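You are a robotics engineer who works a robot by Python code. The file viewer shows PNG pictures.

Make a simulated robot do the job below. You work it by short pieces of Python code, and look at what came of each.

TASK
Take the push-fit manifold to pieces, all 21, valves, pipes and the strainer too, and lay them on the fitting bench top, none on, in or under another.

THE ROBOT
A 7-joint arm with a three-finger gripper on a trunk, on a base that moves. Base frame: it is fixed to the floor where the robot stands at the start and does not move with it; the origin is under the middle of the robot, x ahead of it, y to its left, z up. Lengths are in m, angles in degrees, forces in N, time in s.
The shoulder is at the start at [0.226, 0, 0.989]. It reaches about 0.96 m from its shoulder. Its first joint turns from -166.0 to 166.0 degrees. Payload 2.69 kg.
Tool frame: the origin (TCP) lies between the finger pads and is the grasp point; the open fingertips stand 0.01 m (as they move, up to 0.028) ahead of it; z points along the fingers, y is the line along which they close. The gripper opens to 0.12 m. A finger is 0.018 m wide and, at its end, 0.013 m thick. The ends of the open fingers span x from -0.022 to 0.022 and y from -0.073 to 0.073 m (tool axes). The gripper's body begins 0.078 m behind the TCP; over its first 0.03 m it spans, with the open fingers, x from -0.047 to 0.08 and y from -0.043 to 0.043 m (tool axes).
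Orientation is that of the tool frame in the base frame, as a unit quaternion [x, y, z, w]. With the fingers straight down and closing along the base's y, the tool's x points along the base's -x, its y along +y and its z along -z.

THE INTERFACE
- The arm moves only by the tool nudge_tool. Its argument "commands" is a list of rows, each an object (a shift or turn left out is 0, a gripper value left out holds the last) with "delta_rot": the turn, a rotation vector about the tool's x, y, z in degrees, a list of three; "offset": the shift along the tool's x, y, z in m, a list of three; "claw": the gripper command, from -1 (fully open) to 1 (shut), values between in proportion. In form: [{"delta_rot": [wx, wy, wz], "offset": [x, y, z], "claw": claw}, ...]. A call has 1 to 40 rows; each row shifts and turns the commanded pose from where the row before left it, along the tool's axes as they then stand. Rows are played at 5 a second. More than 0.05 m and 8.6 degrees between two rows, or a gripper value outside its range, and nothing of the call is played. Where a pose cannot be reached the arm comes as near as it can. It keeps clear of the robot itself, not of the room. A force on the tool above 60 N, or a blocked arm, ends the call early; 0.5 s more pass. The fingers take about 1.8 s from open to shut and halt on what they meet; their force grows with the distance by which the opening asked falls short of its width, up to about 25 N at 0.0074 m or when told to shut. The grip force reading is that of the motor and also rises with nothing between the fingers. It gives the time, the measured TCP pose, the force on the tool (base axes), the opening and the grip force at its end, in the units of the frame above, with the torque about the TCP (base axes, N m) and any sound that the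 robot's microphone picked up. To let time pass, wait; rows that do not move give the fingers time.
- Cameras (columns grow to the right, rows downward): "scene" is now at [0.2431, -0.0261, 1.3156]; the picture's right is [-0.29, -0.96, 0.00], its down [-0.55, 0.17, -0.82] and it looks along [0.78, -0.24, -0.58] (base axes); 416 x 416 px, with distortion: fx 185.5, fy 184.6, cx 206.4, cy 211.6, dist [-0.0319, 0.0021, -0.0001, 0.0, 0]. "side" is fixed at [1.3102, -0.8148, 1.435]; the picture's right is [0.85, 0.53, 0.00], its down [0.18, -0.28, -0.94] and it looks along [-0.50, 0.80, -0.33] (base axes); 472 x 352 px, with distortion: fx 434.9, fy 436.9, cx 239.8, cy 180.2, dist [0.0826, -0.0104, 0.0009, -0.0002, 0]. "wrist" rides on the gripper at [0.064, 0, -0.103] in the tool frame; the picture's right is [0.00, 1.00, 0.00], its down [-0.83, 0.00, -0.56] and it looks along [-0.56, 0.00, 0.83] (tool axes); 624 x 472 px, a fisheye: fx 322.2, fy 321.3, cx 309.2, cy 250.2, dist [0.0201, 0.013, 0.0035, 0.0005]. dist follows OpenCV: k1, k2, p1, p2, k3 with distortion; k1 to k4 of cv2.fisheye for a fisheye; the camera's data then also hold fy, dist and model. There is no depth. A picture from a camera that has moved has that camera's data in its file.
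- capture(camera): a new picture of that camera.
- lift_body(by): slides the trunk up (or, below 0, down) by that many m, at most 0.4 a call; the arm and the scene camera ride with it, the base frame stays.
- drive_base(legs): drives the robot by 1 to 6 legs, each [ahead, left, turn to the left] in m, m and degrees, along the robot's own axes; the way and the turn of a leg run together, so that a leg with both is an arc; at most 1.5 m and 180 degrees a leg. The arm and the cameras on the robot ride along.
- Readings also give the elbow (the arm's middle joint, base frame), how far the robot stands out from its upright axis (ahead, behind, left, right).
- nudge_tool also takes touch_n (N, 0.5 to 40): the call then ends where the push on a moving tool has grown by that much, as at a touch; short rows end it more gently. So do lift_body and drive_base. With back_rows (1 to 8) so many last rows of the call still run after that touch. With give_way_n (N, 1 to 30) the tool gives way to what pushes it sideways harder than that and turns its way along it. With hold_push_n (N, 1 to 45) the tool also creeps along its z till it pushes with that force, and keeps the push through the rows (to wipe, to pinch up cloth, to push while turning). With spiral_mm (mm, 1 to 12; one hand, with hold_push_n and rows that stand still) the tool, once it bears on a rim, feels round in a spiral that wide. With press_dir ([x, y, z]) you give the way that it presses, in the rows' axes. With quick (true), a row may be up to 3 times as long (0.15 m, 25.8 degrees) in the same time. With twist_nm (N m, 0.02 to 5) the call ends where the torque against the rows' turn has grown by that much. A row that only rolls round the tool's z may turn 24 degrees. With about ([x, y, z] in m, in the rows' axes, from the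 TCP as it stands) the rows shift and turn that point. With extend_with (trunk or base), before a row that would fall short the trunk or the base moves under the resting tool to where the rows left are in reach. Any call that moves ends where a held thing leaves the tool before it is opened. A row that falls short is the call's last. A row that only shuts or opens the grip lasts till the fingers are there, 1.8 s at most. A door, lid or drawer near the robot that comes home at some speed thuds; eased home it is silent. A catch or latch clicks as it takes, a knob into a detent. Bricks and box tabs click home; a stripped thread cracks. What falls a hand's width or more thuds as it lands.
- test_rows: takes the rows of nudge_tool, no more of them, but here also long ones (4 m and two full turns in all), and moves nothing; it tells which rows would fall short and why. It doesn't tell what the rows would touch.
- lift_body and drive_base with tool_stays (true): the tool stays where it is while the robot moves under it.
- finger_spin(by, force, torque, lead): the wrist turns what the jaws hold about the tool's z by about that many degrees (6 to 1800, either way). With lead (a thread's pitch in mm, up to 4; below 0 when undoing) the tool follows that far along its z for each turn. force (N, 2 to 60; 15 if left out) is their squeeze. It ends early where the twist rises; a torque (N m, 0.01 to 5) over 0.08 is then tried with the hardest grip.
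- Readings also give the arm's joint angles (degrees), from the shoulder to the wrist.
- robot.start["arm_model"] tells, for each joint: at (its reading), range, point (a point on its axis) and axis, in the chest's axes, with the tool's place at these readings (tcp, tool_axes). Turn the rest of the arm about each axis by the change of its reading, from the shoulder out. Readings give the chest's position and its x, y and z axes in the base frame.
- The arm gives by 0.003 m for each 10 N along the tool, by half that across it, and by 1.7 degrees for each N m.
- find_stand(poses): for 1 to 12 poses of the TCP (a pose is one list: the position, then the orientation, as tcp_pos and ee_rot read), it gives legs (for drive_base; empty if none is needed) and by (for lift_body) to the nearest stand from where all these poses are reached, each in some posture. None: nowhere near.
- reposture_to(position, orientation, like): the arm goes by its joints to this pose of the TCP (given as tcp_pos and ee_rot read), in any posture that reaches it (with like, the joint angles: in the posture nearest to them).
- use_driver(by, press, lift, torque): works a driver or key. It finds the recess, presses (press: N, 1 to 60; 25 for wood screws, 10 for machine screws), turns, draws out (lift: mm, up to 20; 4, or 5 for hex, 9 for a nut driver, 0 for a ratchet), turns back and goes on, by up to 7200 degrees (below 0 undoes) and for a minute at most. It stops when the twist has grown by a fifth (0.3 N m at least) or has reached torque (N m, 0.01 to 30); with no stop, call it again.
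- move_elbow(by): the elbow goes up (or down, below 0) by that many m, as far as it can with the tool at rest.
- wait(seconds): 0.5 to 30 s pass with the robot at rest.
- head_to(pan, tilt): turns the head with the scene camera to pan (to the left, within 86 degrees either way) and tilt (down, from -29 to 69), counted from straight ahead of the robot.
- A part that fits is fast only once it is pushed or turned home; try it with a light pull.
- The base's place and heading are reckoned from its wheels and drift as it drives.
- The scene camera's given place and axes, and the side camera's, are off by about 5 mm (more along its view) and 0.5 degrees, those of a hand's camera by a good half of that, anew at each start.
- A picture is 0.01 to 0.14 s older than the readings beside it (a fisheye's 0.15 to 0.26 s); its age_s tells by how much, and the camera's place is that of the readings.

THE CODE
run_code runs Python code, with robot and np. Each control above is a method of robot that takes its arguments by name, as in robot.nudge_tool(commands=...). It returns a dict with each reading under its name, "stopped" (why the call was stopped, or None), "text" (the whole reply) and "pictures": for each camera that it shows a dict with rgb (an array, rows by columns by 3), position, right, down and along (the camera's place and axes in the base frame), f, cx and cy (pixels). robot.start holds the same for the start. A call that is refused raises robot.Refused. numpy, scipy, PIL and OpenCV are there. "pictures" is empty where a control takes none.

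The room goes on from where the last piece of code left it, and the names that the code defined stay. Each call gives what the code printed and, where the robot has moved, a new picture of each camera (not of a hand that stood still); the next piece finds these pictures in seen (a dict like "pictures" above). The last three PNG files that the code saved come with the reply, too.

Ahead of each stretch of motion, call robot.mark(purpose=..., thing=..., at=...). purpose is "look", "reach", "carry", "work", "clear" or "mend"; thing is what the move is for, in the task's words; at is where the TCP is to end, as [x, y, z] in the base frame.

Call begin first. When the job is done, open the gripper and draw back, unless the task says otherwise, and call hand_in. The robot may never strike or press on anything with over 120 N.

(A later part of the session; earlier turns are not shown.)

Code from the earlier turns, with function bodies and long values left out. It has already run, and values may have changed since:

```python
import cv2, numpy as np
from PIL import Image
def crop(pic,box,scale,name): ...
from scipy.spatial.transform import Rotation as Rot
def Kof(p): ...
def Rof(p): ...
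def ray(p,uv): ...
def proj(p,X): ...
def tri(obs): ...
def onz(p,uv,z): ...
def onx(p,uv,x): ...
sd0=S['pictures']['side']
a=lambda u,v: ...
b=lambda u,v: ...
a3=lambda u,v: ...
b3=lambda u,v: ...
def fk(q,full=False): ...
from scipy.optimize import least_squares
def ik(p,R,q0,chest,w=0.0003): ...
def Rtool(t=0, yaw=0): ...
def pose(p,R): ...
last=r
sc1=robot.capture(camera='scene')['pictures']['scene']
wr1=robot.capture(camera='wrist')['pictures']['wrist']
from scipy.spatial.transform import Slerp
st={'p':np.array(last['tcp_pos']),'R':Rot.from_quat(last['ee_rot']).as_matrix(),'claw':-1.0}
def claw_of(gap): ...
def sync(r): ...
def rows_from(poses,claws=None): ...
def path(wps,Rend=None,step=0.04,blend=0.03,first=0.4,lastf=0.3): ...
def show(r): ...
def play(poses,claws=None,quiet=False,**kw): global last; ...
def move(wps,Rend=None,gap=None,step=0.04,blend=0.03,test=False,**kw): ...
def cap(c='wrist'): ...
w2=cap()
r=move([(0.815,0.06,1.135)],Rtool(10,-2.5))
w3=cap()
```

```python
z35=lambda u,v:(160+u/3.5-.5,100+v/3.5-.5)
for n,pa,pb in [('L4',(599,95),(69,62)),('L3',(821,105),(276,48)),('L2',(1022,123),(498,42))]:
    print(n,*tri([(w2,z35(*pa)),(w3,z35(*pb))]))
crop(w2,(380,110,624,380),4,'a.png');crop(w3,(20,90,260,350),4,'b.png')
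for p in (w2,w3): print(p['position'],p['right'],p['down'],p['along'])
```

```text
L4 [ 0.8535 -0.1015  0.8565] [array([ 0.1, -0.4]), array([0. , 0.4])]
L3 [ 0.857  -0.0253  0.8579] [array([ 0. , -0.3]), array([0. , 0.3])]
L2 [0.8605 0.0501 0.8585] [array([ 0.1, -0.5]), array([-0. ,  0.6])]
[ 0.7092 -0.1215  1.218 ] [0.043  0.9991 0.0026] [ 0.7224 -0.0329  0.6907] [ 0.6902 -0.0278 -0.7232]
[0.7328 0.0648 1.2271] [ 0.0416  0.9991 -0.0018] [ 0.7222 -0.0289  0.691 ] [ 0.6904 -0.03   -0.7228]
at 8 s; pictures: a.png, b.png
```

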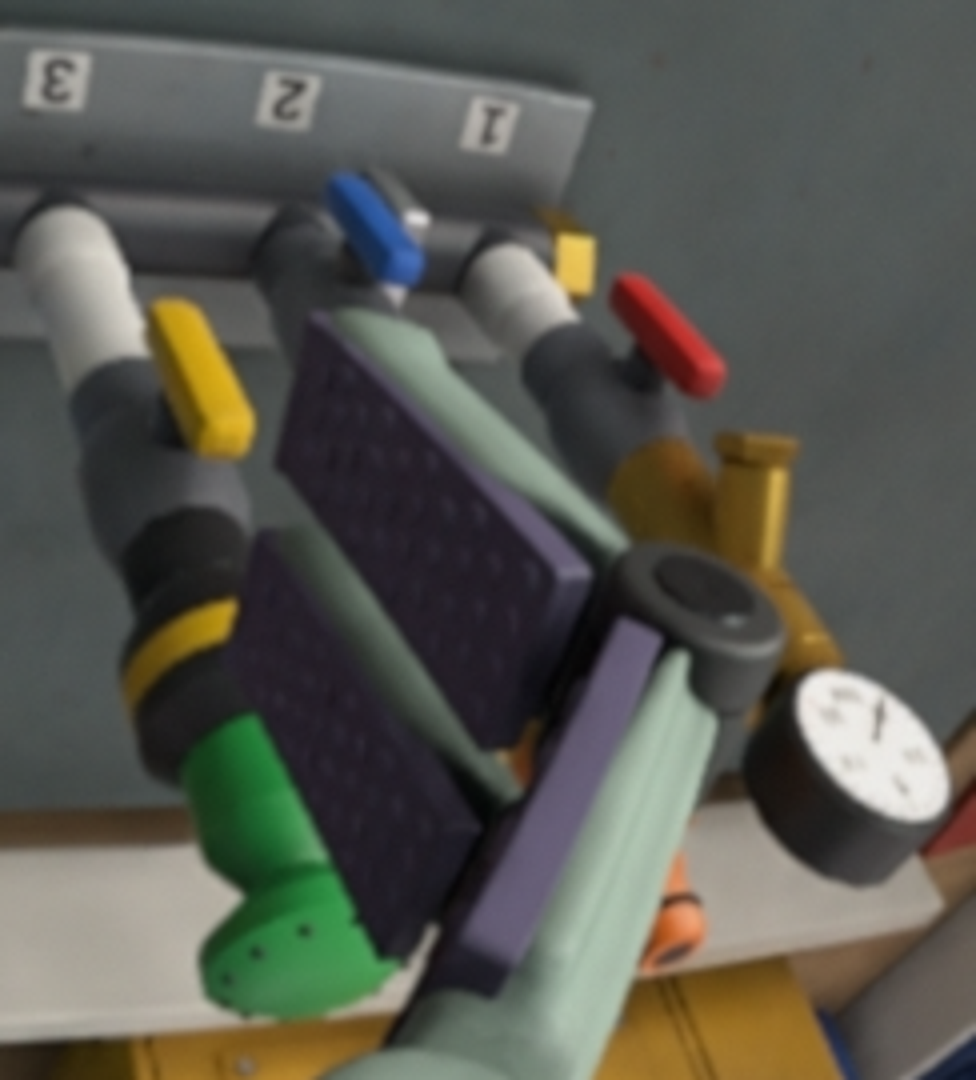

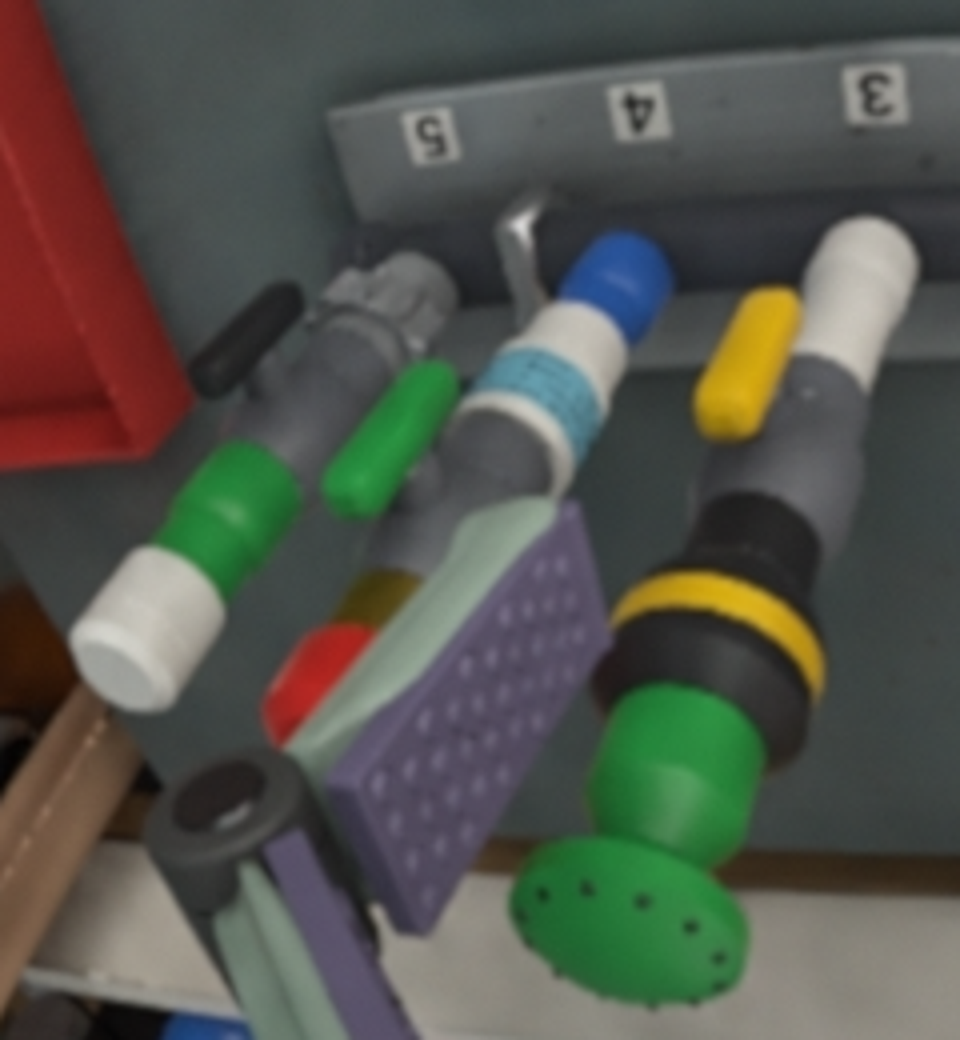

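```python
za=lambda u,v:(380+u/4-.5,110+v/4-.5)
zb=lambda u,v:(20+u/4-.5,90+v/4-.5)
for n,o in [('white top',[(w2,z35(286,652)),(w3,zb(118,672))]),('orange top',[(w2,za(678,948)),(w3,z35(466,840))]),
            ('gauge face',[(w2,za(874,744)),(w3,z35(875,638))]),('L1',[(w2,za(490,125)),(w3,z35(723,48))]),('L5',[(w2,z35(373,96)),(w3,zb(430,137))]),
            ('plate c1',[(w2,za(592,101)),(w3,z35(839,12))]),('plate c5',[(w2,z35(256,60)),(w3,zb(329,111))]),
            ('green top',[(w2,za(300,962)),(w3,zb(628,935))]),('yellow handle top',[(w2,za(226,440)),(w3,zb(724,418))])]:
    print(n,*tri(o))
# pads in tool frame
def wrist_tool():
    p=dict(w3);Rt=Rot.from_quat(last['ee_rot']).as_matrix();t=np.array(last['tcp_pos'])
    p['position']=Rt.T@(w3['position']-t)
    for k in('right','down','along'):p[k]=Rt.T@w3[k]
    return p
wt=wrist_tool();print(wt['position'],wt['right'],wt['down'],wt['along'])
def ony(p,uv,y):
    d=ray(p,uv);return p['position']+d*(y-p['position'][1])/d[1]
for n,uv in [('tip near',za(313,314)),('tip far',za(277,466)),('base near',za(556,577)),('base far',za(485,748)),('2 tip near',za(258,532)),('2 base far',za(385,958))]: print(n,ony(wt,uv,0.06))
for n,uv in [('tip near',zb(576,503)),('tip far',zb(612,640)),('base near',zb(352,782)),('base far',zb(427,935))]: print(n,ony(wt,uv,-0.06))
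```

```text
white top [ 0.8899 -0.1799  1.0637] [array([ 0.1, -1.2]), array([-0.1,  1. ])]
orange top [0.8992 0.0479 1.1299] [array([-0. , -0.7]), array([-0.1,  0.9])]
gauge face [0.8926 0.1238 1.094 ] [array([ 0.1, -1.1]), array([-0.1,  1.4])]
L1 [0.8638 0.1257 0.8592] [array([ 0.1, -0.4]), array([-0. ,  0.4])]
L5 [ 0.8501 -0.1775  0.8565] [array([ 0. , -0.2]), array([0. , 0.2])]
plate c1 [0.851  0.1651 0.8581] [array([ 0.2, -0.9]), array([-0.2,  1.1])]
plate c5 [ 0.8352 -0.2168  0.8515] [array([ 0. , -0.1]), array([0. , 0.1])]
green top [ 0.9004 -0.0296  1.1196] [array([ 0.1, -2.2]), array([-0.3,  2.3])]
yellow handle top [ 0.8639 -0.026   1.0239] [array([ 0.1, -1. ]), array([-0.1,  1.1])]
[ 0.0641 -0.0006 -0.1048] [0.0068 0.9999 0.0008] [-0.8305  0.006  -0.5569] [-0.5569  0.0032  0.8306]
tip near [0.0184 0.06   0.0095]
tip far [0.0005 0.06   0.0096]
base near [ 0.0188  0.06   -0.0384]
base far [ 0.0026  0.06   -0.0387]
2 tip near [-0.0083  0.06    0.01  ]
2 base far [-0.0225  0.06   -0.0391]
tip near [ 0.0071 -0.06    0.0053]
tip far [-0.0101 -0.06    0.0058]
base near [ 0.0087 -0.06   -0.0414]
base far [-0.008 -0.06  -0.041]
at 8 s; pictures: none, as the robot has not moved
```

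```python
def fixcam(p,x):
    # x: shift (camera axes), rotation (camera axes)
    q=dict(p);R=Rof(p)
    q['position']=p['position']+R.T@x[:3]
    R2=(R.T@Rot.from_rotvec(x[3:6]).as_matrix()).T
    q['right'],q['down'],q['along']=R2
    return q
corr=[[(w2,z35(599,95)),(w3,z35(69,62))],[(w2,z35(821,105)),(w3,z35(276,48))],[(w2,z35(1022,123)),(w3,z35(498,42))],
[(w2,z35(286,652)),(w3,zb(118,672))],[(w2,za(678,948)),(w3,z35(466,840))],[(w2,za(874,744)),(w3,z35(875,638))],[(w2,za(490,125)),(w3,z35(723,48))],[(w2,z35(373,96)),(w3,zb(430,137))],[(w2,za(226,440)),(w3,zb(724,418))]]
pads=[((0.022,0.06,0),za(313,314)),((0.004,0.06,0),za(277,466)),((0.022,0.06,1),za(556,577)),((0.004,0.06,1),za(485,748)),((-0.004,0.06,0),za(258,532)),((-0.022,0.06,1),za(385,958)),
((0.009,-0.06,0),zb(576,503)),((-0.009,-0.06,0),zb(612,640)),((0.009,-0.06,1),zb(352,782)),((-0.009,-0.06,1),zb(427,935))]
def f(x):
    res=[]
    c=fixcam(wt,x)
    for (X,Y,k),uv in pads:
        xo=np.sign(X)*x[8] if abs(X)>0.02 else (np.sign(X)*x[9] if abs(X)<0.005 else 0)
        res+=list((proj(c,np.array([X+xo,Y,x[6] if k==0 else x[7]]))-uv)/1.0)
    for o in corr:
        oo=[(fixcam(p,x),uv) for p,uv in o];X,_=tri(oo)
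        for p,uv in oo: res+=list((proj(p,X)-uv)/0.7)
    res+=list(x[:3]/0.003)+list(x[3:6]/np.radians(0.3))+[(x[6]-0.01)/0.001,x[8]/0.002,x[9]/0.002]
    return np.array(res)
sol=least_squares(f,np.r_[np.zeros(6),0.01,-0.038,0,0],x_scale=1e-3);xc=sol.x;print(xc[:3],np.degrees(xc[3:6]),xc[6:]);print(np.round(sol.fun,1))
c=fixcam(wt,xc);print(c['position'],c['right'],c['down'],c['along'])
for o in corr: print(*tri([(fixcam(p,xc),uv) for p,uv in o]))
```

```text
[ 0.0008 -0.0016  0.0014] [ 0.6117  0.1054 -0.1799] [ 0.0098 -0.0369 -0.0012  0.0005]
[ 0.4  1.1  1.1 -1.4 -0.2  0.5 -0.8  1.1  1.2  0.3 -1.7  1.5 -0.7 -2.7
 -1.  -0.7  1.  -2.1  0.8  1.4  0.  -0.2  0.   0.2  0.  -0.1  0.   0.1
  0.1 -0.3 -0.   0.4  0.1 -1.2 -0.1  1.  -0.  -0.5 -0.   0.6  0.  -1.
 -0.1  1.3  0.  -0.2  0.   0.2  0.   0.1  0.  -0.   0.1 -0.9 -0.1  1.
  0.3 -0.5  0.5  2.   0.4 -0.6 -0.2 -0.6  0.3]
[ 0.0647  0.0002 -0.1028] [0.0104 0.9999 0.001 ] [-0.8364  0.0092 -0.548 ] [-0.548   0.0049  0.8365]
[ 0.8497 -0.1003  0.8531] [array([ 0. , -0.1]), array([0. , 0.2])]
[ 0.8529 -0.0241  0.8544] [array([ 0., -0.]), array([0. , 0.1])]
[0.8562 0.0513 0.8548] [array([ 0. , -0.2]), array([-0. ,  0.3])]
[ 0.8887 -0.1786  1.0597] [array([ 0.1, -0.8]), array([-0.1,  0.7])]
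[0.8976 0.0493 1.1259] [array([-0. , -0.3]), array([-0. ,  0.4])]
[0.8904 0.1251 1.0901] [array([ 0. , -0.7]), array([-0.1,  0.9])]
[0.8592 0.1269 0.8554] [array([ 0. , -0.1]), array([0. , 0.2])]
[ 0.8466 -0.1763  0.8532] [array([0. , 0.1]), array([ 0., -0.])]
[ 0.8616 -0.0247  1.0202] [array([ 0.1, -0.6]), array([-0. ,  0.7])]
at 8 s; pictures: none, as the robot has not moved
```

```python
from PIL import ImageDraw
def W(p): return fixcam(p,xc)
AXY={1:np.array([0.9008,0.1252]),2:np.array([0.8976,0.0493]),3:np.array([0.8945,-0.0267]),4:np.array([0.8915,-0.1027]),5:np.array([0.8884,-0.1786])}
def elev(p,xy,z0=0.85,z1=1.14,r=0.0,hw=0.035,s=3500):
    d=p['position'][:2]-xy;d/=np.linalg.norm(d);e=np.array([-d[1],d[0]])
    zs=np.arange(z1,z0,-1/s);us=np.arange(-hw,hw,1/s)
    U,Z=np.meshgrid(us,zs)
    X=np.stack([xy[0]+d[0]*r+e[0]*U,xy[1]+d[1]*r+e[1]*U,Z],-1).reshape(-1,3)
    uv=proj(p,X).reshape(len(zs),len(us),2).astype(np.float32)
    im=Image.fromarray(cv2.remap(p['rgb'],uv[...,0],uv[...,1],cv2.INTER_CUBIC));D=ImageDraw.Draw(im)
    for z in np.arange(np.ceil(z0*100)/100,z1,0.01):
        v=(z1-z)*s;D.line([(0,v),(22,v)],fill='yellow');D.line([(hw*s-4,v),(hw*s+4,v)],fill='cyan');D.text((0,v-11),'%.2f'%z,fill='yellow')
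    for u in(-0.015,0.015):
        for v in range(0,im.height,14):D.line([((hw+u)*s,v),((hw+u)*s,v+3)],fill='magenta')
    return im
def hcat(ims,name):
    o=Image.new('RGB',(sum(i.width for i in ims),max(i.height for i in ims)));x=0
    for i in ims:o.paste(i,(x,0));x+=i.width
    o.save(name)
hcat([elev(W(p),AXY[k],r=0.014) for k,p in[(1,w3),(2,w3),(3,w3),(4,w2),(5,w2)]],'a.png')
hcat([elev(sd0,AXY[k],r=0.0) for k in(1,2,3,4,5)],'b.png')
```

```text
at 8 s; pictures: a.png, b.png
```

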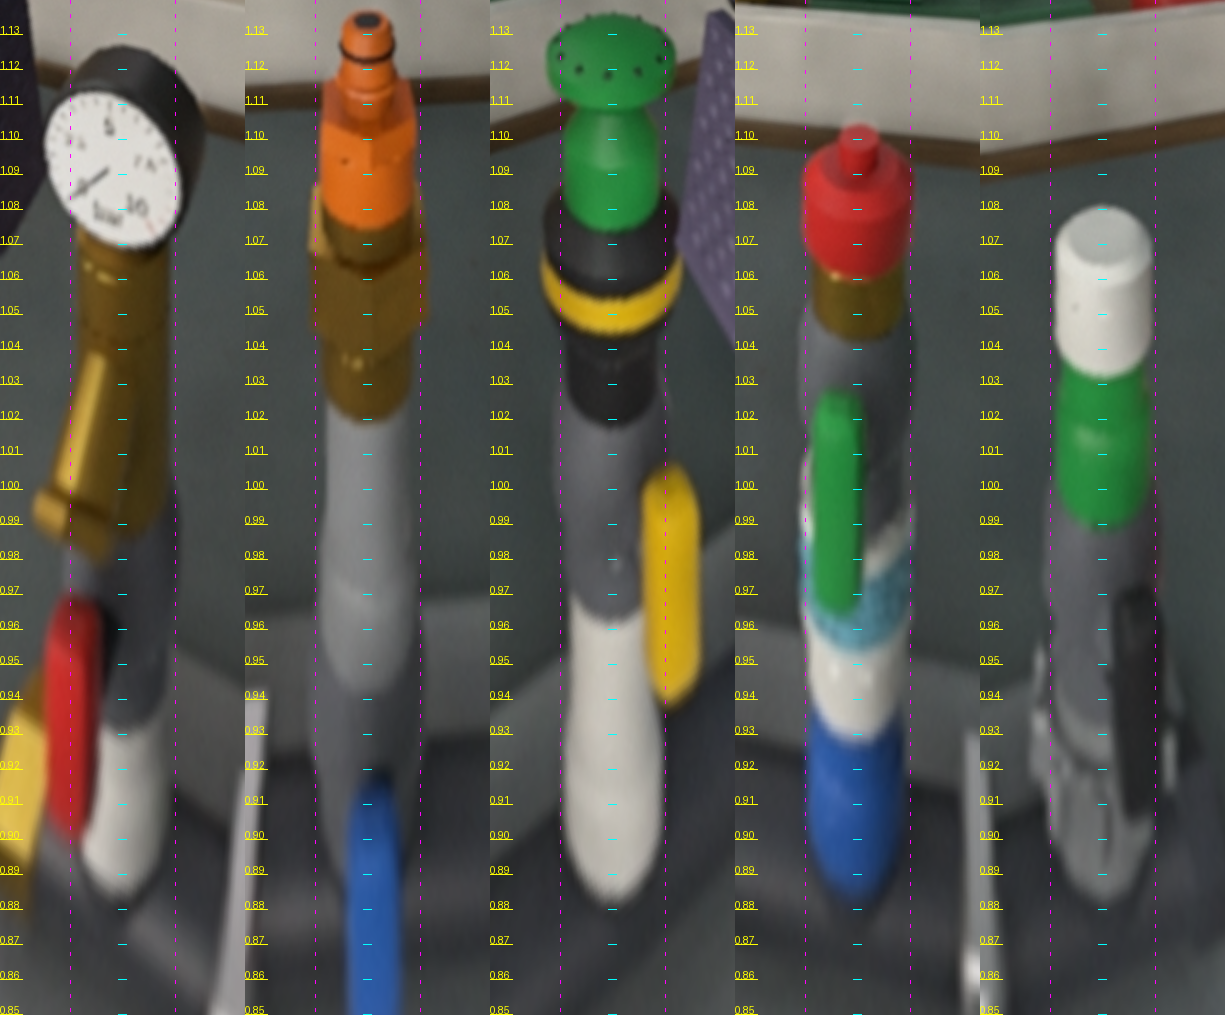

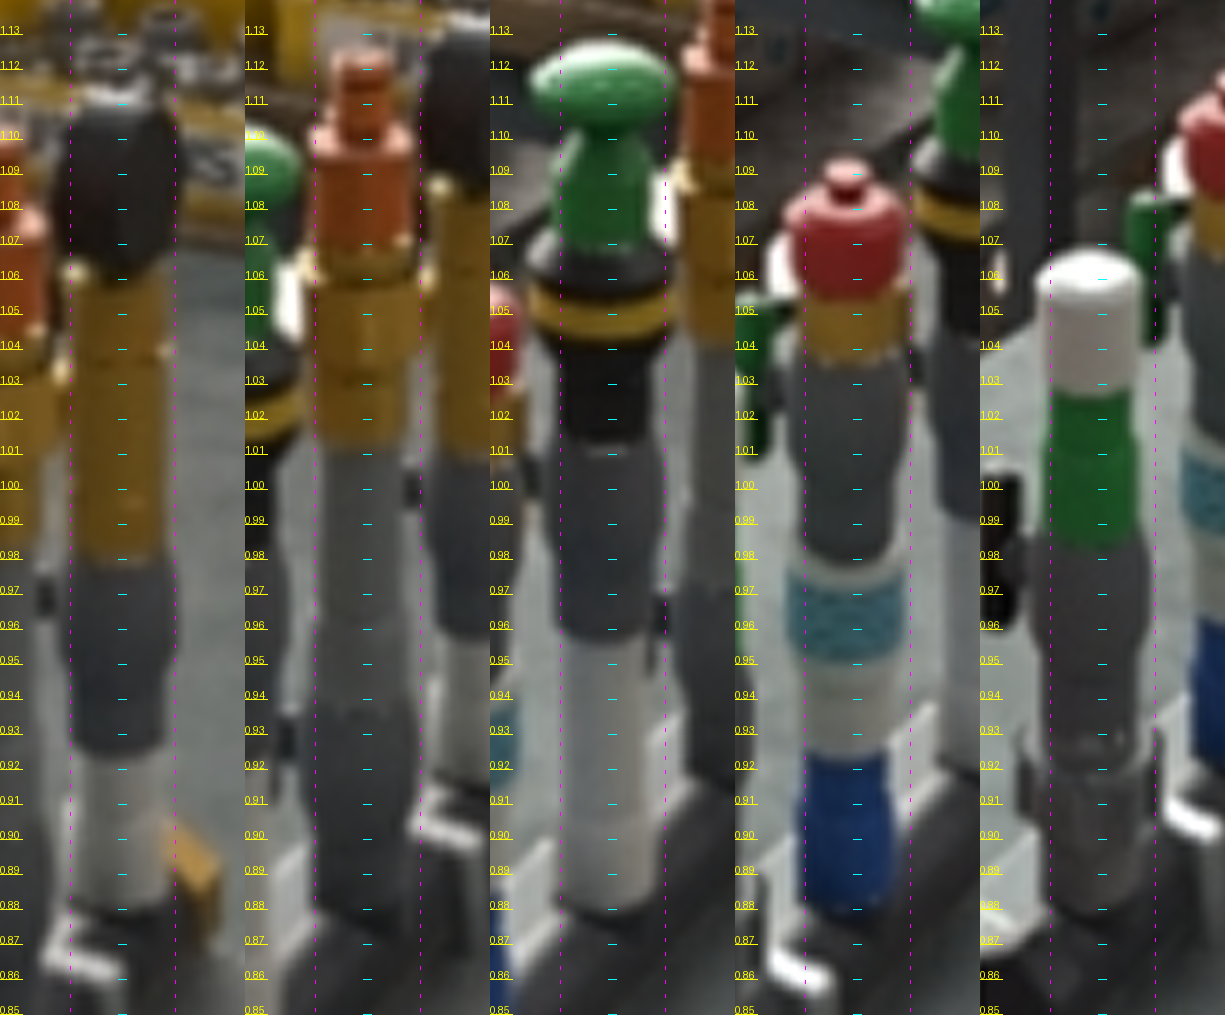

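```python
R0=Rtool(0,-2.5)
robot.mark(purpose="reach",thing="orange hose connector on stack 2",at=[0.8976,0.0493,1.107])
r=move([(0.845,0.0515,1.118)],R0,gap=0.05,step=0.007)
w4=cap()
hcat([elev(W(w4),AXY[k],z0=1.0,r=0.014,s=5000) for k in (1,2,3)],'a.png')
```

```text
t 9.7 tcp [0.8446, 0.0508, 1.1188] rot [0.024, 1.0, -0.003, -0.001] F [-0.1, -0.6, -0.6] T [0.04, -0.05, 0.01] gap 0.0495 grip 0.1 stop None
   > joints allow a turn about the tool's z of: [120.0, -220.0]
at 10 s; pictures: scene, wrist, side, a.png
```

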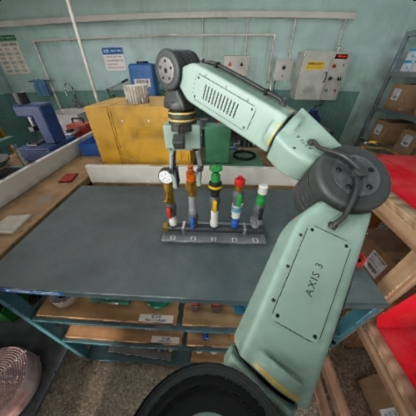

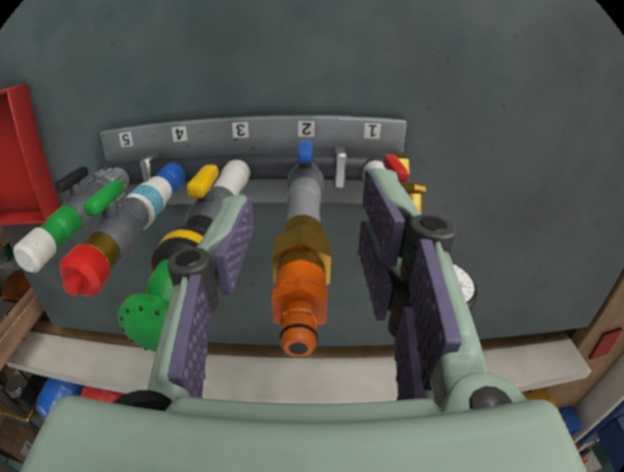

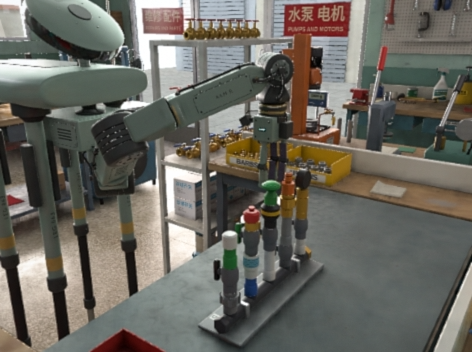

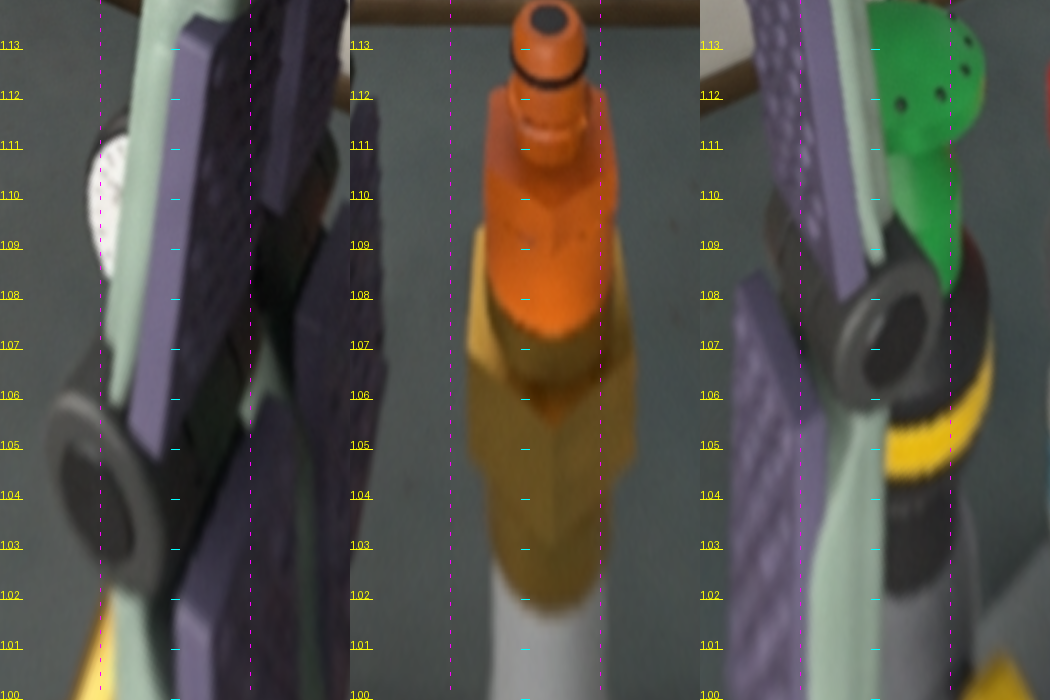

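```python
print(last['text'])
print({k:v for k,v in w4.items() if k!='rgb'})
print({k:v for k,v in seen['wrist'].items() if k!='rgb'})
print(proj(W(w4),np.array([0.8976,0.0493,1.1259])),proj(w4,np.array([0.8992,0.0479,1.1299])))
for X in ([0.8497,-0.1003,0.8531],[0.8529,-0.0241,0.8544],[0.8562,0.0513,0.8548],[0.8592,0.1269,0.8554]): print(proj(W(w4),np.array(X)))
crop(w4,(160,100,470,410),3.5,'a.png')
```

```text
time_s: 9.7
tcp_pos: [0.8446, 0.0508, 1.1188]
ee_rot: [0.024, 1.0, -0.003, -0.001]
contact_force: [-0.1, -0.6, -0.6]
torque: [0.04, -0.05, 0.01]
finger_gap: 0.0495
grip_force: 0.1
joint angles: [43.3, 118.2, -70.2, 84.7, 118.1, -110.2, 54.2]
elbow: [0.6131, -0.1881, 1.2142]
joints allow a turn about the tool's z of: [120.0, -220.0]
trunk travel left (down, up): [-0.611, 0.002]
robot x, y, heading: [0.1386, -0.0016, 0.1]
stands out: [0.758, 0.306, 0.306, 0.306]
chest position: [0.2642, 0.0005, 1.0349]
chest axes: [[1.0, 0.0012, 0.0001], [-0.0012, 1.0, -0.0001], [-0.0001, 0.0001, 1.0]]
head pan, tilt: [0.0, 38.0]
{'position': array([0.7818, 0.0533, 1.2226]), 'right': array([ 0.0426,  0.9991, -0.0039]), 'down': array([ 0.8313, -0.0333,  0.5549]), 'along': array([ 0.5542, -0.0269, -0.8319]), 'f': 322.2, 'cx': 309.2, 'cy': 250.2, 'fy': 321.3, 'dist': array([0.0201, 0.013 , 0.0035, 0.0005]), 'model': 'fisheye', 'age_s': 0.199}
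{'position': array([0.7818, 0.0533, 1.2226]), 'right': array([ 0.0426,  0.9991, -0.0039]), 'down': array([ 0.8313, -0.0333,  0.5549]), 'along': array([ 0.5542, -0.0269, -0.8319]), 'f': 322.2, 'cx': 309.2, 'cy': 250.2, 'fy': 321.3, 'dist': array([0.0201, 0.013 , 0.0035, 0.0005]), 'model': 'fisheye', 'age_s': 0.199}
[309.4071 350.2601] [309.129  351.5395]
[182.9329 133.9426]
[244.5936 130.2461]
[310.6088 129.2065]
[376.9213 131.0118]
at 10 s; pictures: a.png
```

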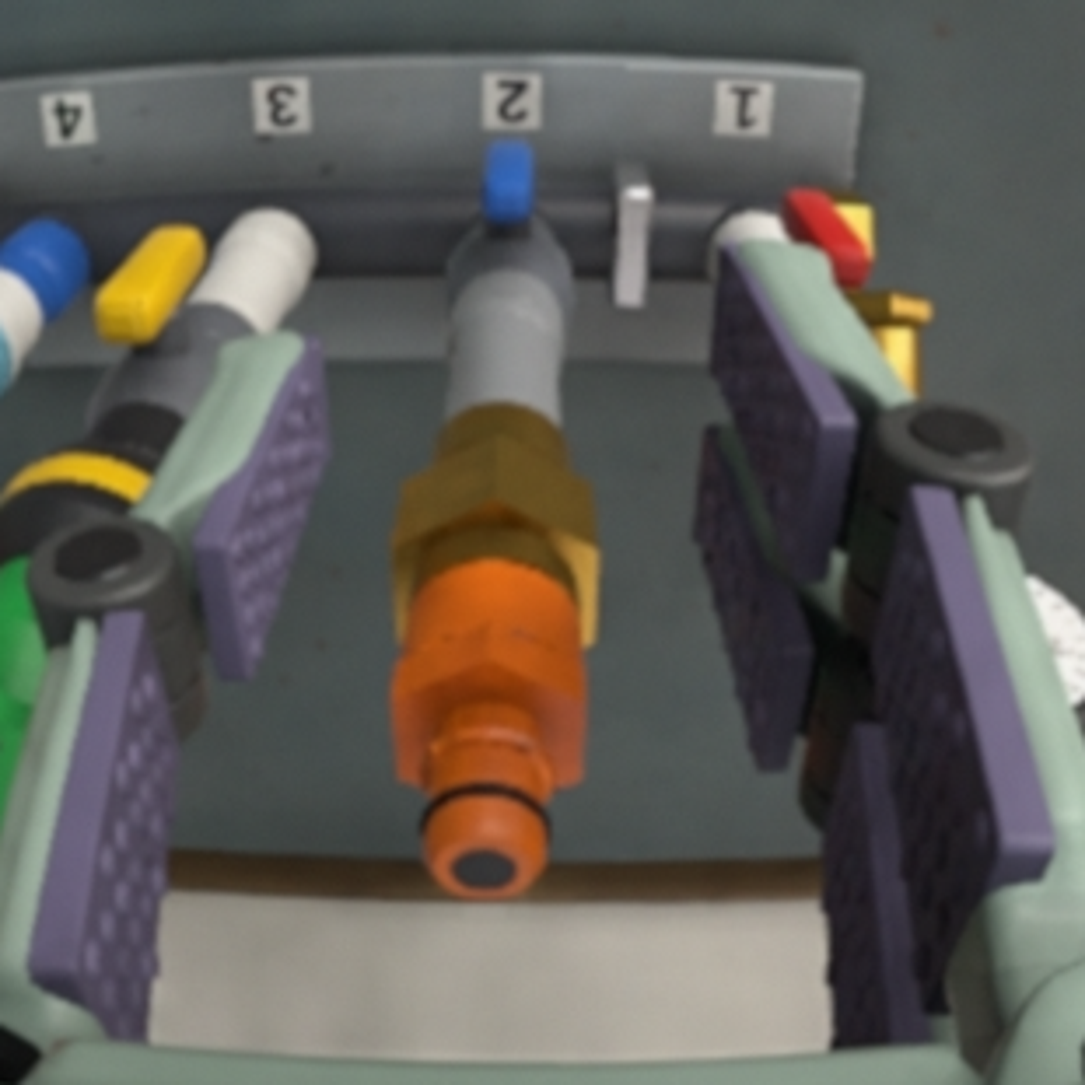

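```python
crop(wr1,(360,250,624,472),4,'a.png')
L4={5:(126,139),4:z35(68,120),3:z35(281,105),2:z35(512,101),1:z35(744,108)}
crop(w4,(0,100,200,320),5,'b.png')
def shift(a_,b_,box):
    A=cv2.cvtColor(a_['rgb'],cv2.COLOR_RGB2GRAY)[box[1]:box[3],box[0]:box[2]].astype(np.float32);B=cv2.cvtColor(b_['rgb'],cv2.COLOR_RGB2GRAY)[box[1]:box[3],box[0]:box[2]].astype(np.float32)
    return cv2.phaseCorrelate(A,B,cv2.createHanningWindow(A.shape[::-1],cv2.CV_32F))
print(shift(sc1,seen['scene'],(0,40,140,200)),shift(sc1,seen['scene'],(150,205,270,260)))
print(shift(sd0,seen['side'],(190,240,330,352)))
```

```text
((0.10267508551778803, -0.05264549981356481), 0.9751568158467611) ((-0.0006300409525650252, 0.0701919281510257), 0.9507947985331218)
((-0.024130656767496816, -0.004385270340996783), 0.94697899862572)
at 10 s; pictures: a.png, b.png
```

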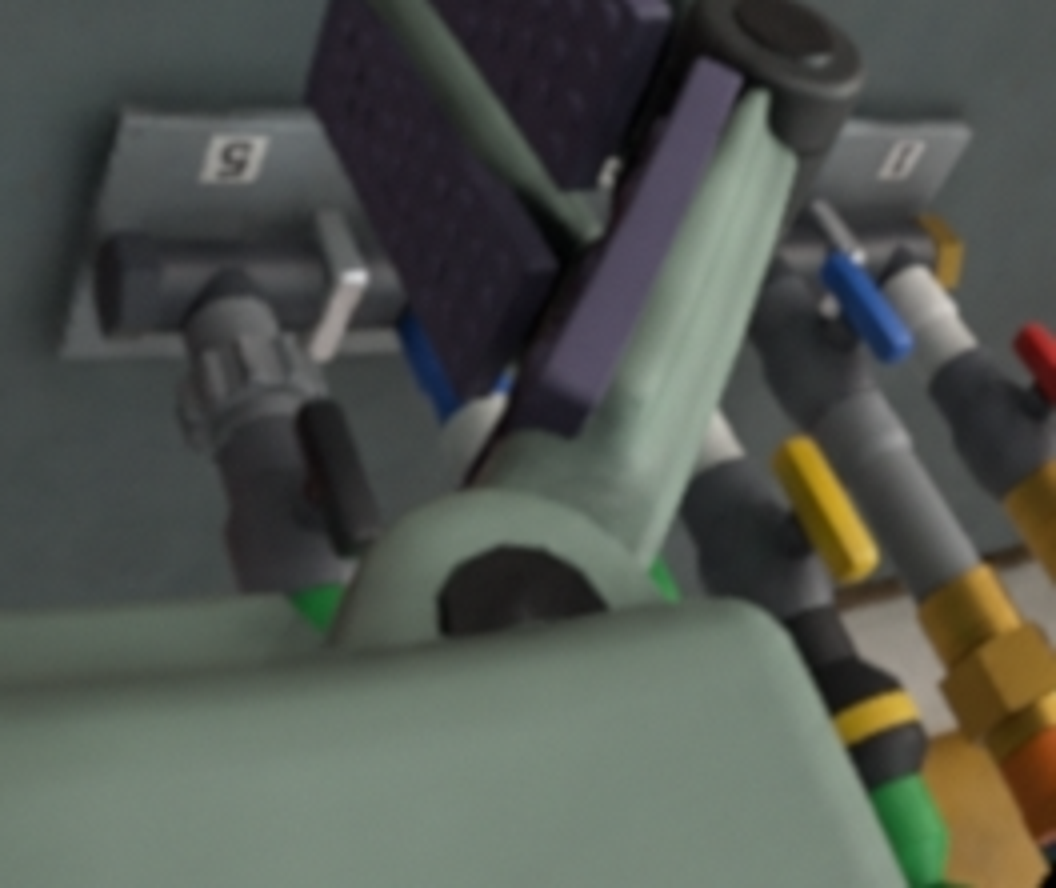

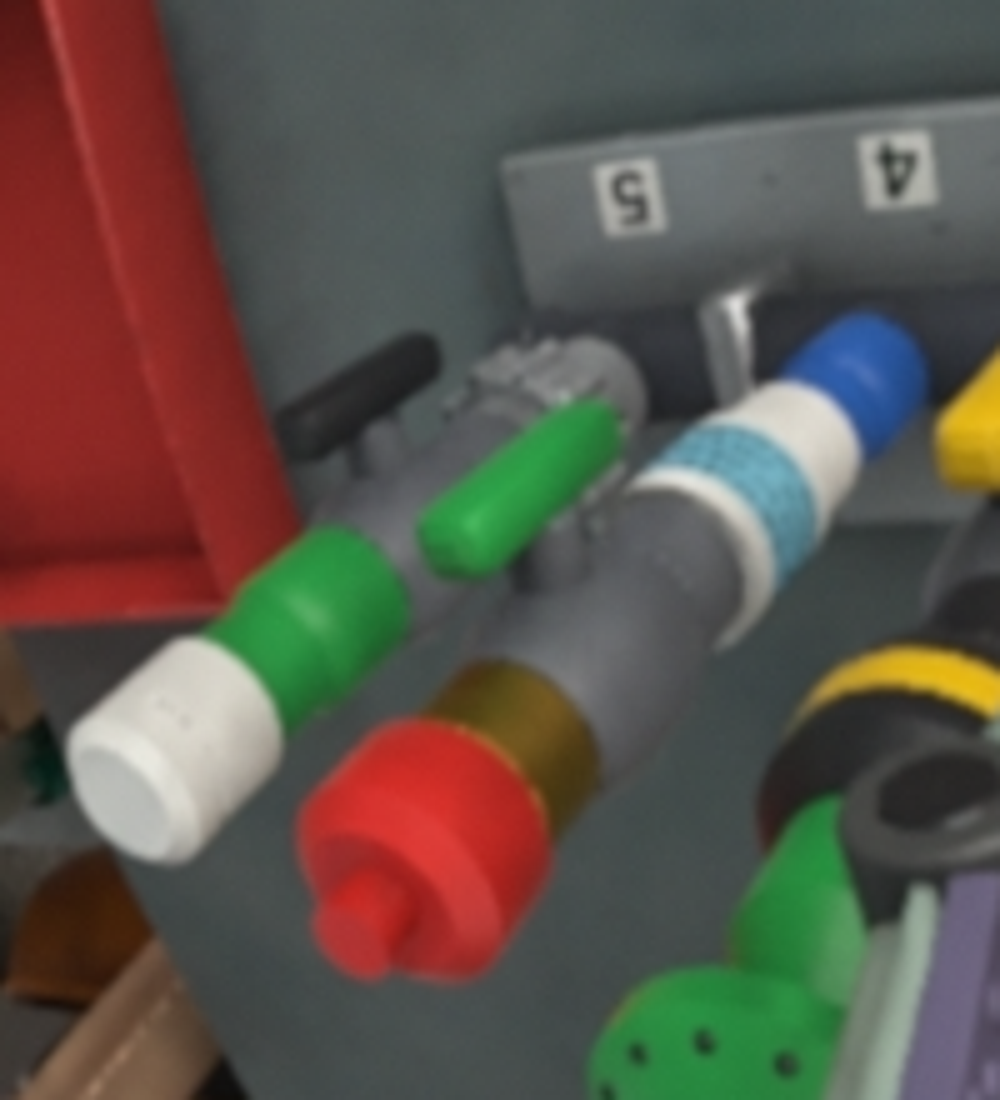

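```python
y1=lambda u,v:(360+u/4-.5,250+v/4-.5)
y4=lambda u,v:(u/5-.5,100+v/5-.5)
cams={'r1':wr1,'w2':w2,'w3':w3,'w4':w4}
OBS={'L5':{'r1':y1(234,160),'w2':z35(373,96),'w3':zb(430,137),'w4':y4(630,198)},
'L4':{'w2':z35(599,95),'w3':z35(69,62),'w4':z35(68,120)},
'L3':{'w2':z35(821,105),'w3':z35(276,48),'w4':z35(281,105)},
'L2':{'w2':z35(1022,123),'w3':z35(498,42),'w4':z35(512,101)},
'L1':{'r1':y1(902,160),'w2':za(490,125),'w3':z35(723,48),'w4':z35(744,108)},
'white':{'w2':z35(286,652),'w3':zb(118,672),'w4':y4(120,800)},
'red':{'w2':z35(651,768),'w4':y4(350,940)},
'orange':{'w2':za(678,948),'w3':z35(466,840),'w4':z35(483,868)},
'gauge':{'w2':za(874,744),'w3':z35(875,638)},
'yh':{'r1':y1(856,567),'w2':za(226,440),'w3':zb(724,418),'w4':z35(125,322)}}
def camset(x):
    o={}
    for k,p in cams.items():
        q=fixcam(p,x)
        if k=='w2': q['position']=q['position']+x[10:13]
        if k=='w3': q['position']=q['position']+x[13:16]
        if k=='r1': q['position']=q['position']+x[16:19]
        o[k]=q
    return o
def f(x):
    res=[];c=fixcam(wt,x)
    for (X,Y,k),uv in pads:
        xo=np.sign(X)*x[8] if abs(X)>0.02 else (np.sign(X)*x[9] if abs(X)<0.005 else 0)
        res+=list((proj(c,np.array([X+xo,Y,x[6] if k==0 else x[7]]))-uv)/1.5)
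    C=camset(x)
    for n,o in OBS.items():
        oo=[(C[k],uv) for k,uv in o.items()];X,_=tri(oo)
        for p,uv in oo: res+=list((proj(p,X)-uv)/0.5)
    res+=list(x[:3]/0.003)+list(x[3:6]/np.radians(0.3))+[(x[6]-0.01)/0.001,x[8]/0.002,x[9]/0.002]+list(x[10:16]/0.006)+list(x[16:19]/0.001)
    return np.array(res)
sol=least_squares(f,np.r_[xc,np.zeros(9)],x_scale=1e-3);x=sol.x;print(x[:3],np.degrees(x[3:6]),x[6:10],'\nw2',x[10:13],'w3',x[13:16],'r1',x[16:19]);print(np.round(sol.fun,1))
c=fixcam(wt,x);print(c['position'],c['right'],c['down'],c['along'])
C=camset(x)
for n,o in OBS.items(): print(n,tri([(C[k],uv) for k,uv in o.items()])[0])
```

```text
[ 0.001  -0.0022  0.0016] [0.3093 0.064  0.0886] [ 0.0097 -0.0368 -0.0012  0.0004] 
w2 [-0.0008 -0.0026 -0.0022] w3 [-0.0004 -0.0054 -0.0006] r1 [ 0.0001 -0.      0.0002]
[ 0.3  0.3  0.7 -1.3 -0.2  0.1 -0.6  0.5  0.9 -0.4 -1.   0.4 -0.8 -1.4
 -0.8 -0.1  0.7 -0.6  0.9  1.5  0.1 -0.1  0.   0.4  0.1 -0.5 -0.2  0.2
 -0.1  0.3  0.1  0.2  0.1 -0.5 -0.   0.2 -0.3 -0.2  0.3  0.   0.  -0.1
 -0.1  0.2  0.1 -0.1  0.  -0.1 -0.1  0.3 -0.3  0.3  0.4 -0.5  0.2 -0.3
 -0.9  0.4  0.9  0.1 -0.   0.1  0.  -0.1 -0.   0.7  0.1 -0.9  0.  -0.
 -0.  -0.4 -0.   0.5 -0.1  0.3  0.1 -0.8  0.8  0.1 -0.9  0.3  0.3 -0.7
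  0.5  1.   0.2  0.3 -0.3 -0.6  0.2 -0.1 -0.4 -0.4 -0.1 -0.9 -0.1  0.1
 -0.   0.2]
[ 0.0651  0.0003 -0.1023] [ 0.0061  0.9999 -0.001 ] [-0.8335  0.0045 -0.5524] [-0.5524  0.0043  0.8335]
L5 [ 0.8449 -0.1775  0.8573]
L4 [ 0.8486 -0.1029  0.857 ]
L3 [ 0.8518 -0.0279  0.8587]
L2 [0.8556 0.0465 0.8586]
L1 [0.8592 0.1212 0.8591]
white [ 0.8847 -0.1802  1.0614]
red [ 0.8886 -0.106   1.0904]
orange [0.8952 0.0438 1.1263]
gauge [0.8889 0.1191 1.0908]
yh [ 0.8599 -0.0287  1.0213]
at 10 s; pictures: none, as the robot has not moved
```

```python
xc=x[:6].copy();WT=fixcam(wt,xc)
print('tip at gap .0495',ony(WT,z35(722,245),0.0248),ony(WT,z35(320,340),-0.0248))
AXY={k:np.array([0.8952,0.0438])+(2-k)*np.array([0.0035,0.0748]) for k in range(1,6)}
R0=Rtool(0,-2.7)
def still(n=1,claw=None,**kw): return play([(st['p'],st['R'])]*n,[claw]*n,**kw)
poses,fr=path([(*AXY[2],1.106)],R0,step=0.016)
r=play(poses+[poses[-1]]*2)
w5=cap();crop(w5,(160,100,470,410),3.5,'a.png')
print(onz(W(w5),(309,250),1.1))
```

```text
tip at gap .0495 [0.0205 0.0248 0.0274] [ 0.0078 -0.0248  0.0267]
t 11.3 tcp [0.8937, 0.0432, 1.1055] rot [0.024, 1.0, -0.003, -0.001] F [0.1, -0.2, 0.3] T [0.02, -0.01, 0.0] gap 0.0495 grip 0.0 stop None
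   > mean force: [-0.16, 0.23, 0.24]
   > joints allow a turn about the tool's z of: [120.0, -220.0]
[0.9006 0.0434 1.1   ]
at 11 s; pictures: scene, wrist, side, a.png
```

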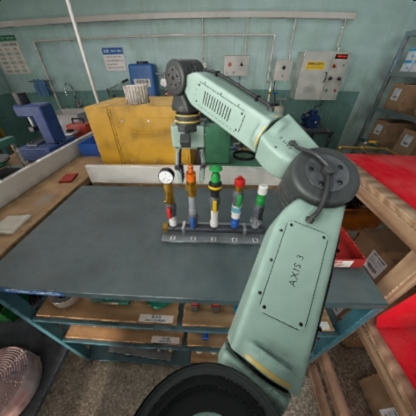

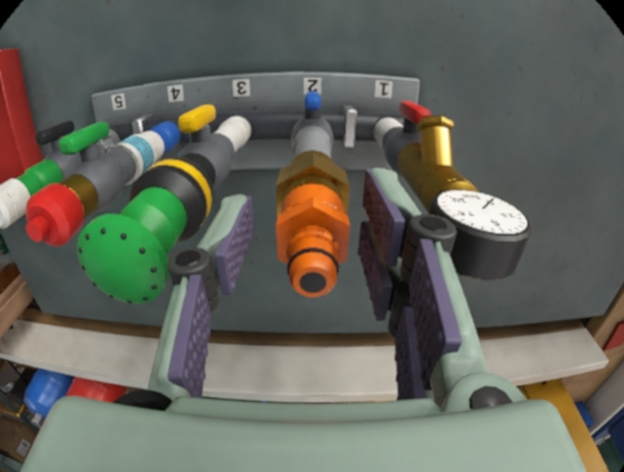

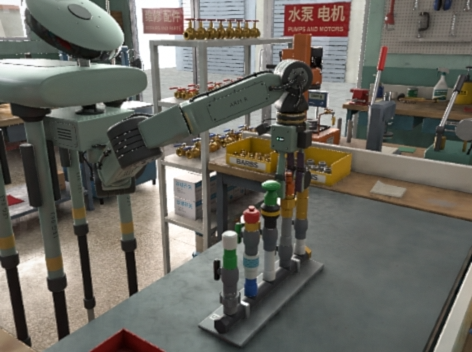

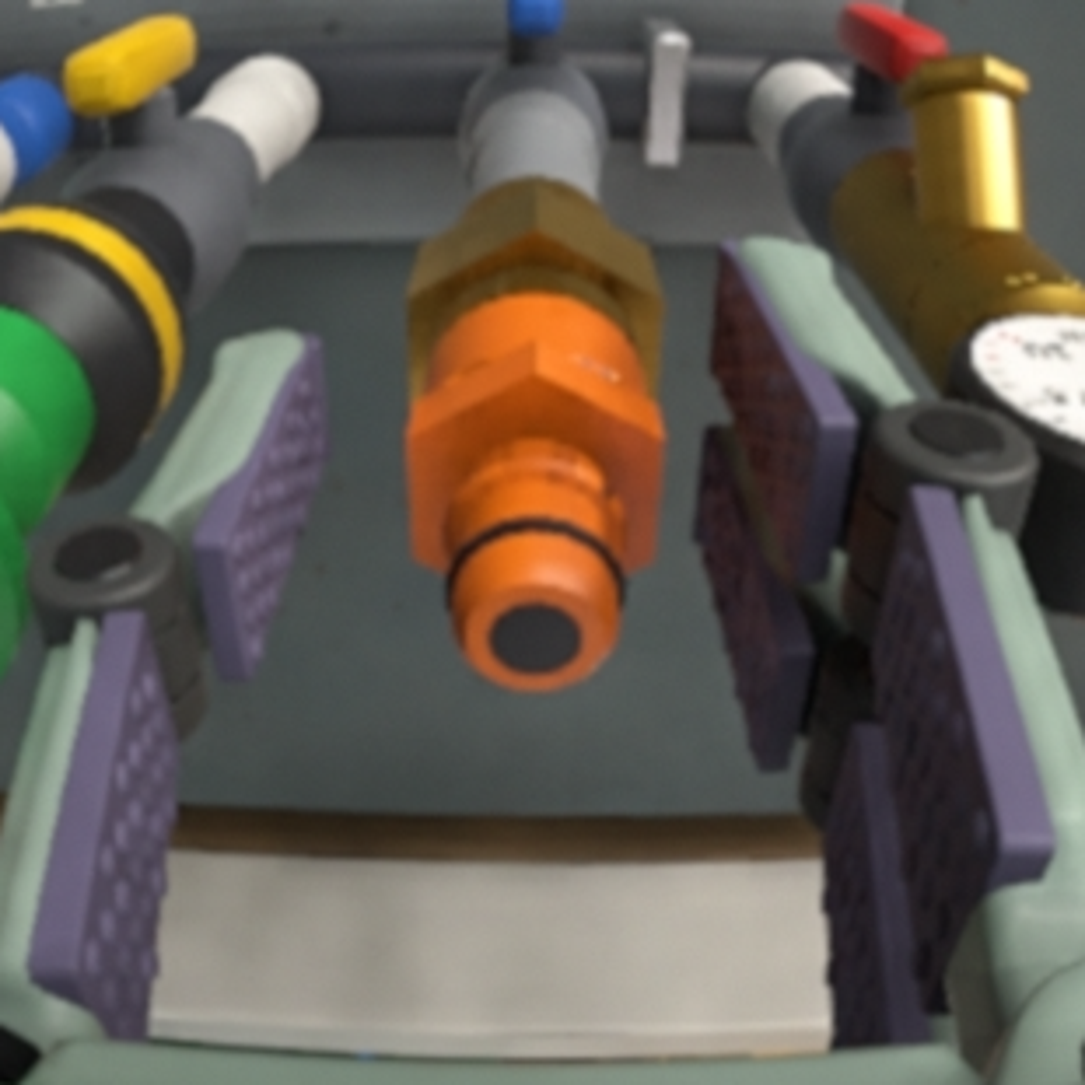

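```python
X,e=tri([(W(w4),z35(483,868)),(W(w5),z35(535,638))]);print(X,e)
Rt=Rot.from_quat(last['ee_rot']).as_matrix();loc=Rt.T@(X-np.array(last['tcp_pos']));print('in tool',loc, 'cmd',st['p'])
d=X-np.array(last['tcp_pos']);d[2]=0
assert np.linalg.norm(d)<0.004
tgt=st['p']+d
r=play([(tgt,R0),(tgt,R0),(tgt,R0),(tgt,R0)],[claw_of(0.04),1,1,1])
```

```text
[0.8957 0.0443 1.126 ] [array([1.1, 0.3]), array([-1.6, -0.3])]
in tool [-0.0019  0.0011 -0.0205] cmd [0.8952 0.0438 1.106 ]
t 12.6 tcp [0.8983, 0.0458, 1.1056] rot [0.024, 1.0, 0.0, -0.001] F [-0.6, 1.7, -1.1] T [0.18, 0.0, 0.0] gap 0.0285 grip 24.5 stop None
   > mean force: [-0.14, 0.63, 0.06]
   > joints allow a turn about the tool's z of: [120.0, -220.0]
at 13 s; pictures: scene, wrist, side
```

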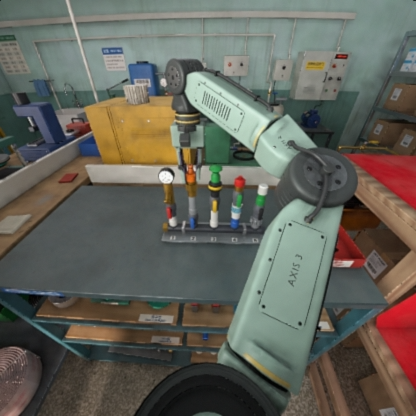

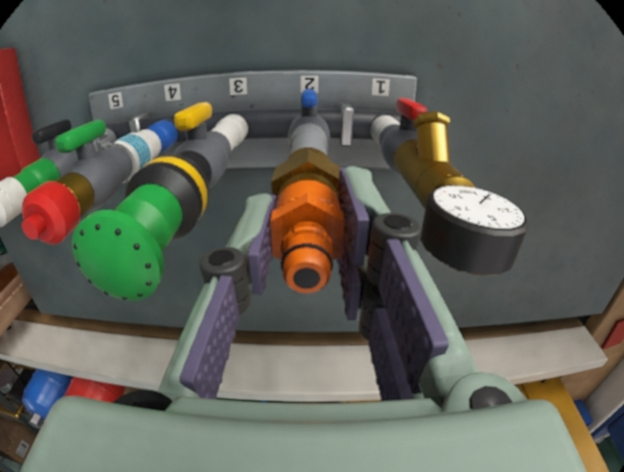

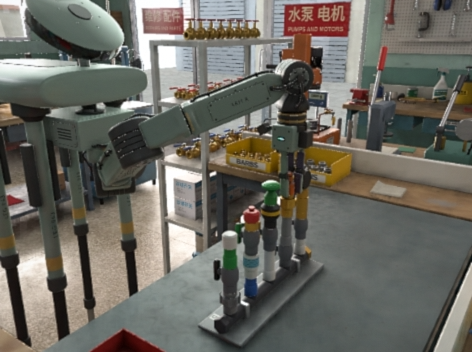

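```python
robot.mark(purpose="work",thing="orange hose connector on stack 2",at=[0.897,0.045,1.135])
up=lambda dz,n:[(st['p']+np.array([0,0,dz*(i+1)/n]),st['R']) for i in range(n)]
r=play(up(0.010,3))
```

```text
t 14.2 tcp [0.8952, 0.0444, 1.1163] rot [0.024, 1.0, -0.003, -0.001] F [0.5, -0.4, 1.1] T [0.01, -0.03, -0.03] gap 0.0285 grip 25.2 stop None
   > joints allow a turn about the tool's z of: [120.0, -220.0]
   > heard: pop
at 14 s; pictures: scene, wrist, side
```

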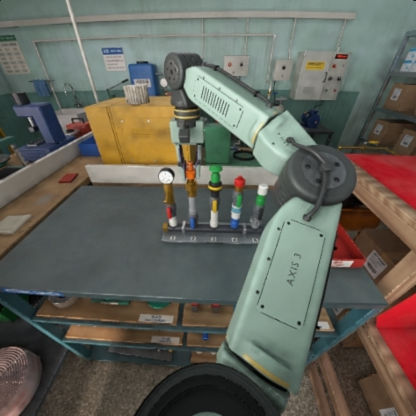

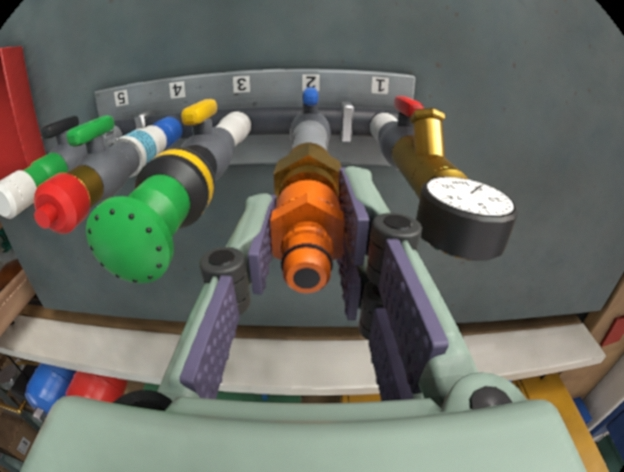

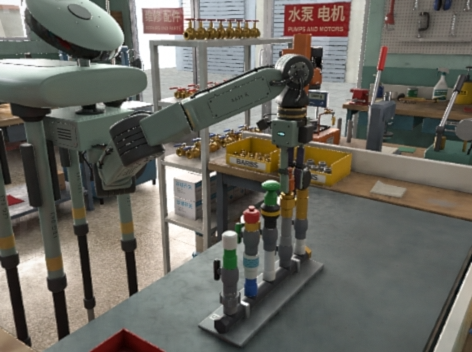

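```python
P_=up(0.022,3)
print(robot.test_rows(commands=rows_from(P_))['text'])
r=play(P_+[P_[-1]])
print(r['joint angles'])
sd=cap('side');w=cap()
hcat([elev(sd,AXY[2],z0=1.0,z1=1.16,s=5000),elev(W(w),AXY[2],z0=1.0,z1=1.16,s=5000,r=0.01),elev(cap('scene'),AXY[2],z0=1.0,z1=1.16,s=5000,r=0.01)],'a.png')
```

```text
every row is in reach
t 15.2 tcp [0.895, 0.0448, 1.1374] rot [0.024, 1.0, -0.003, -0.002] F [0.3, 0.1, 0.4] T [0.02, -0.02, -0.03] gap 0.0285 grip 24.6 stop None
   > joints allow a turn about the tool's z of: [120.0, -210.0]
[35.5, 118.9, -74.1, 69.5, 113.5, -113.4, 45.7]
at 15 s; pictures: scene, wrist, side, a.png
```

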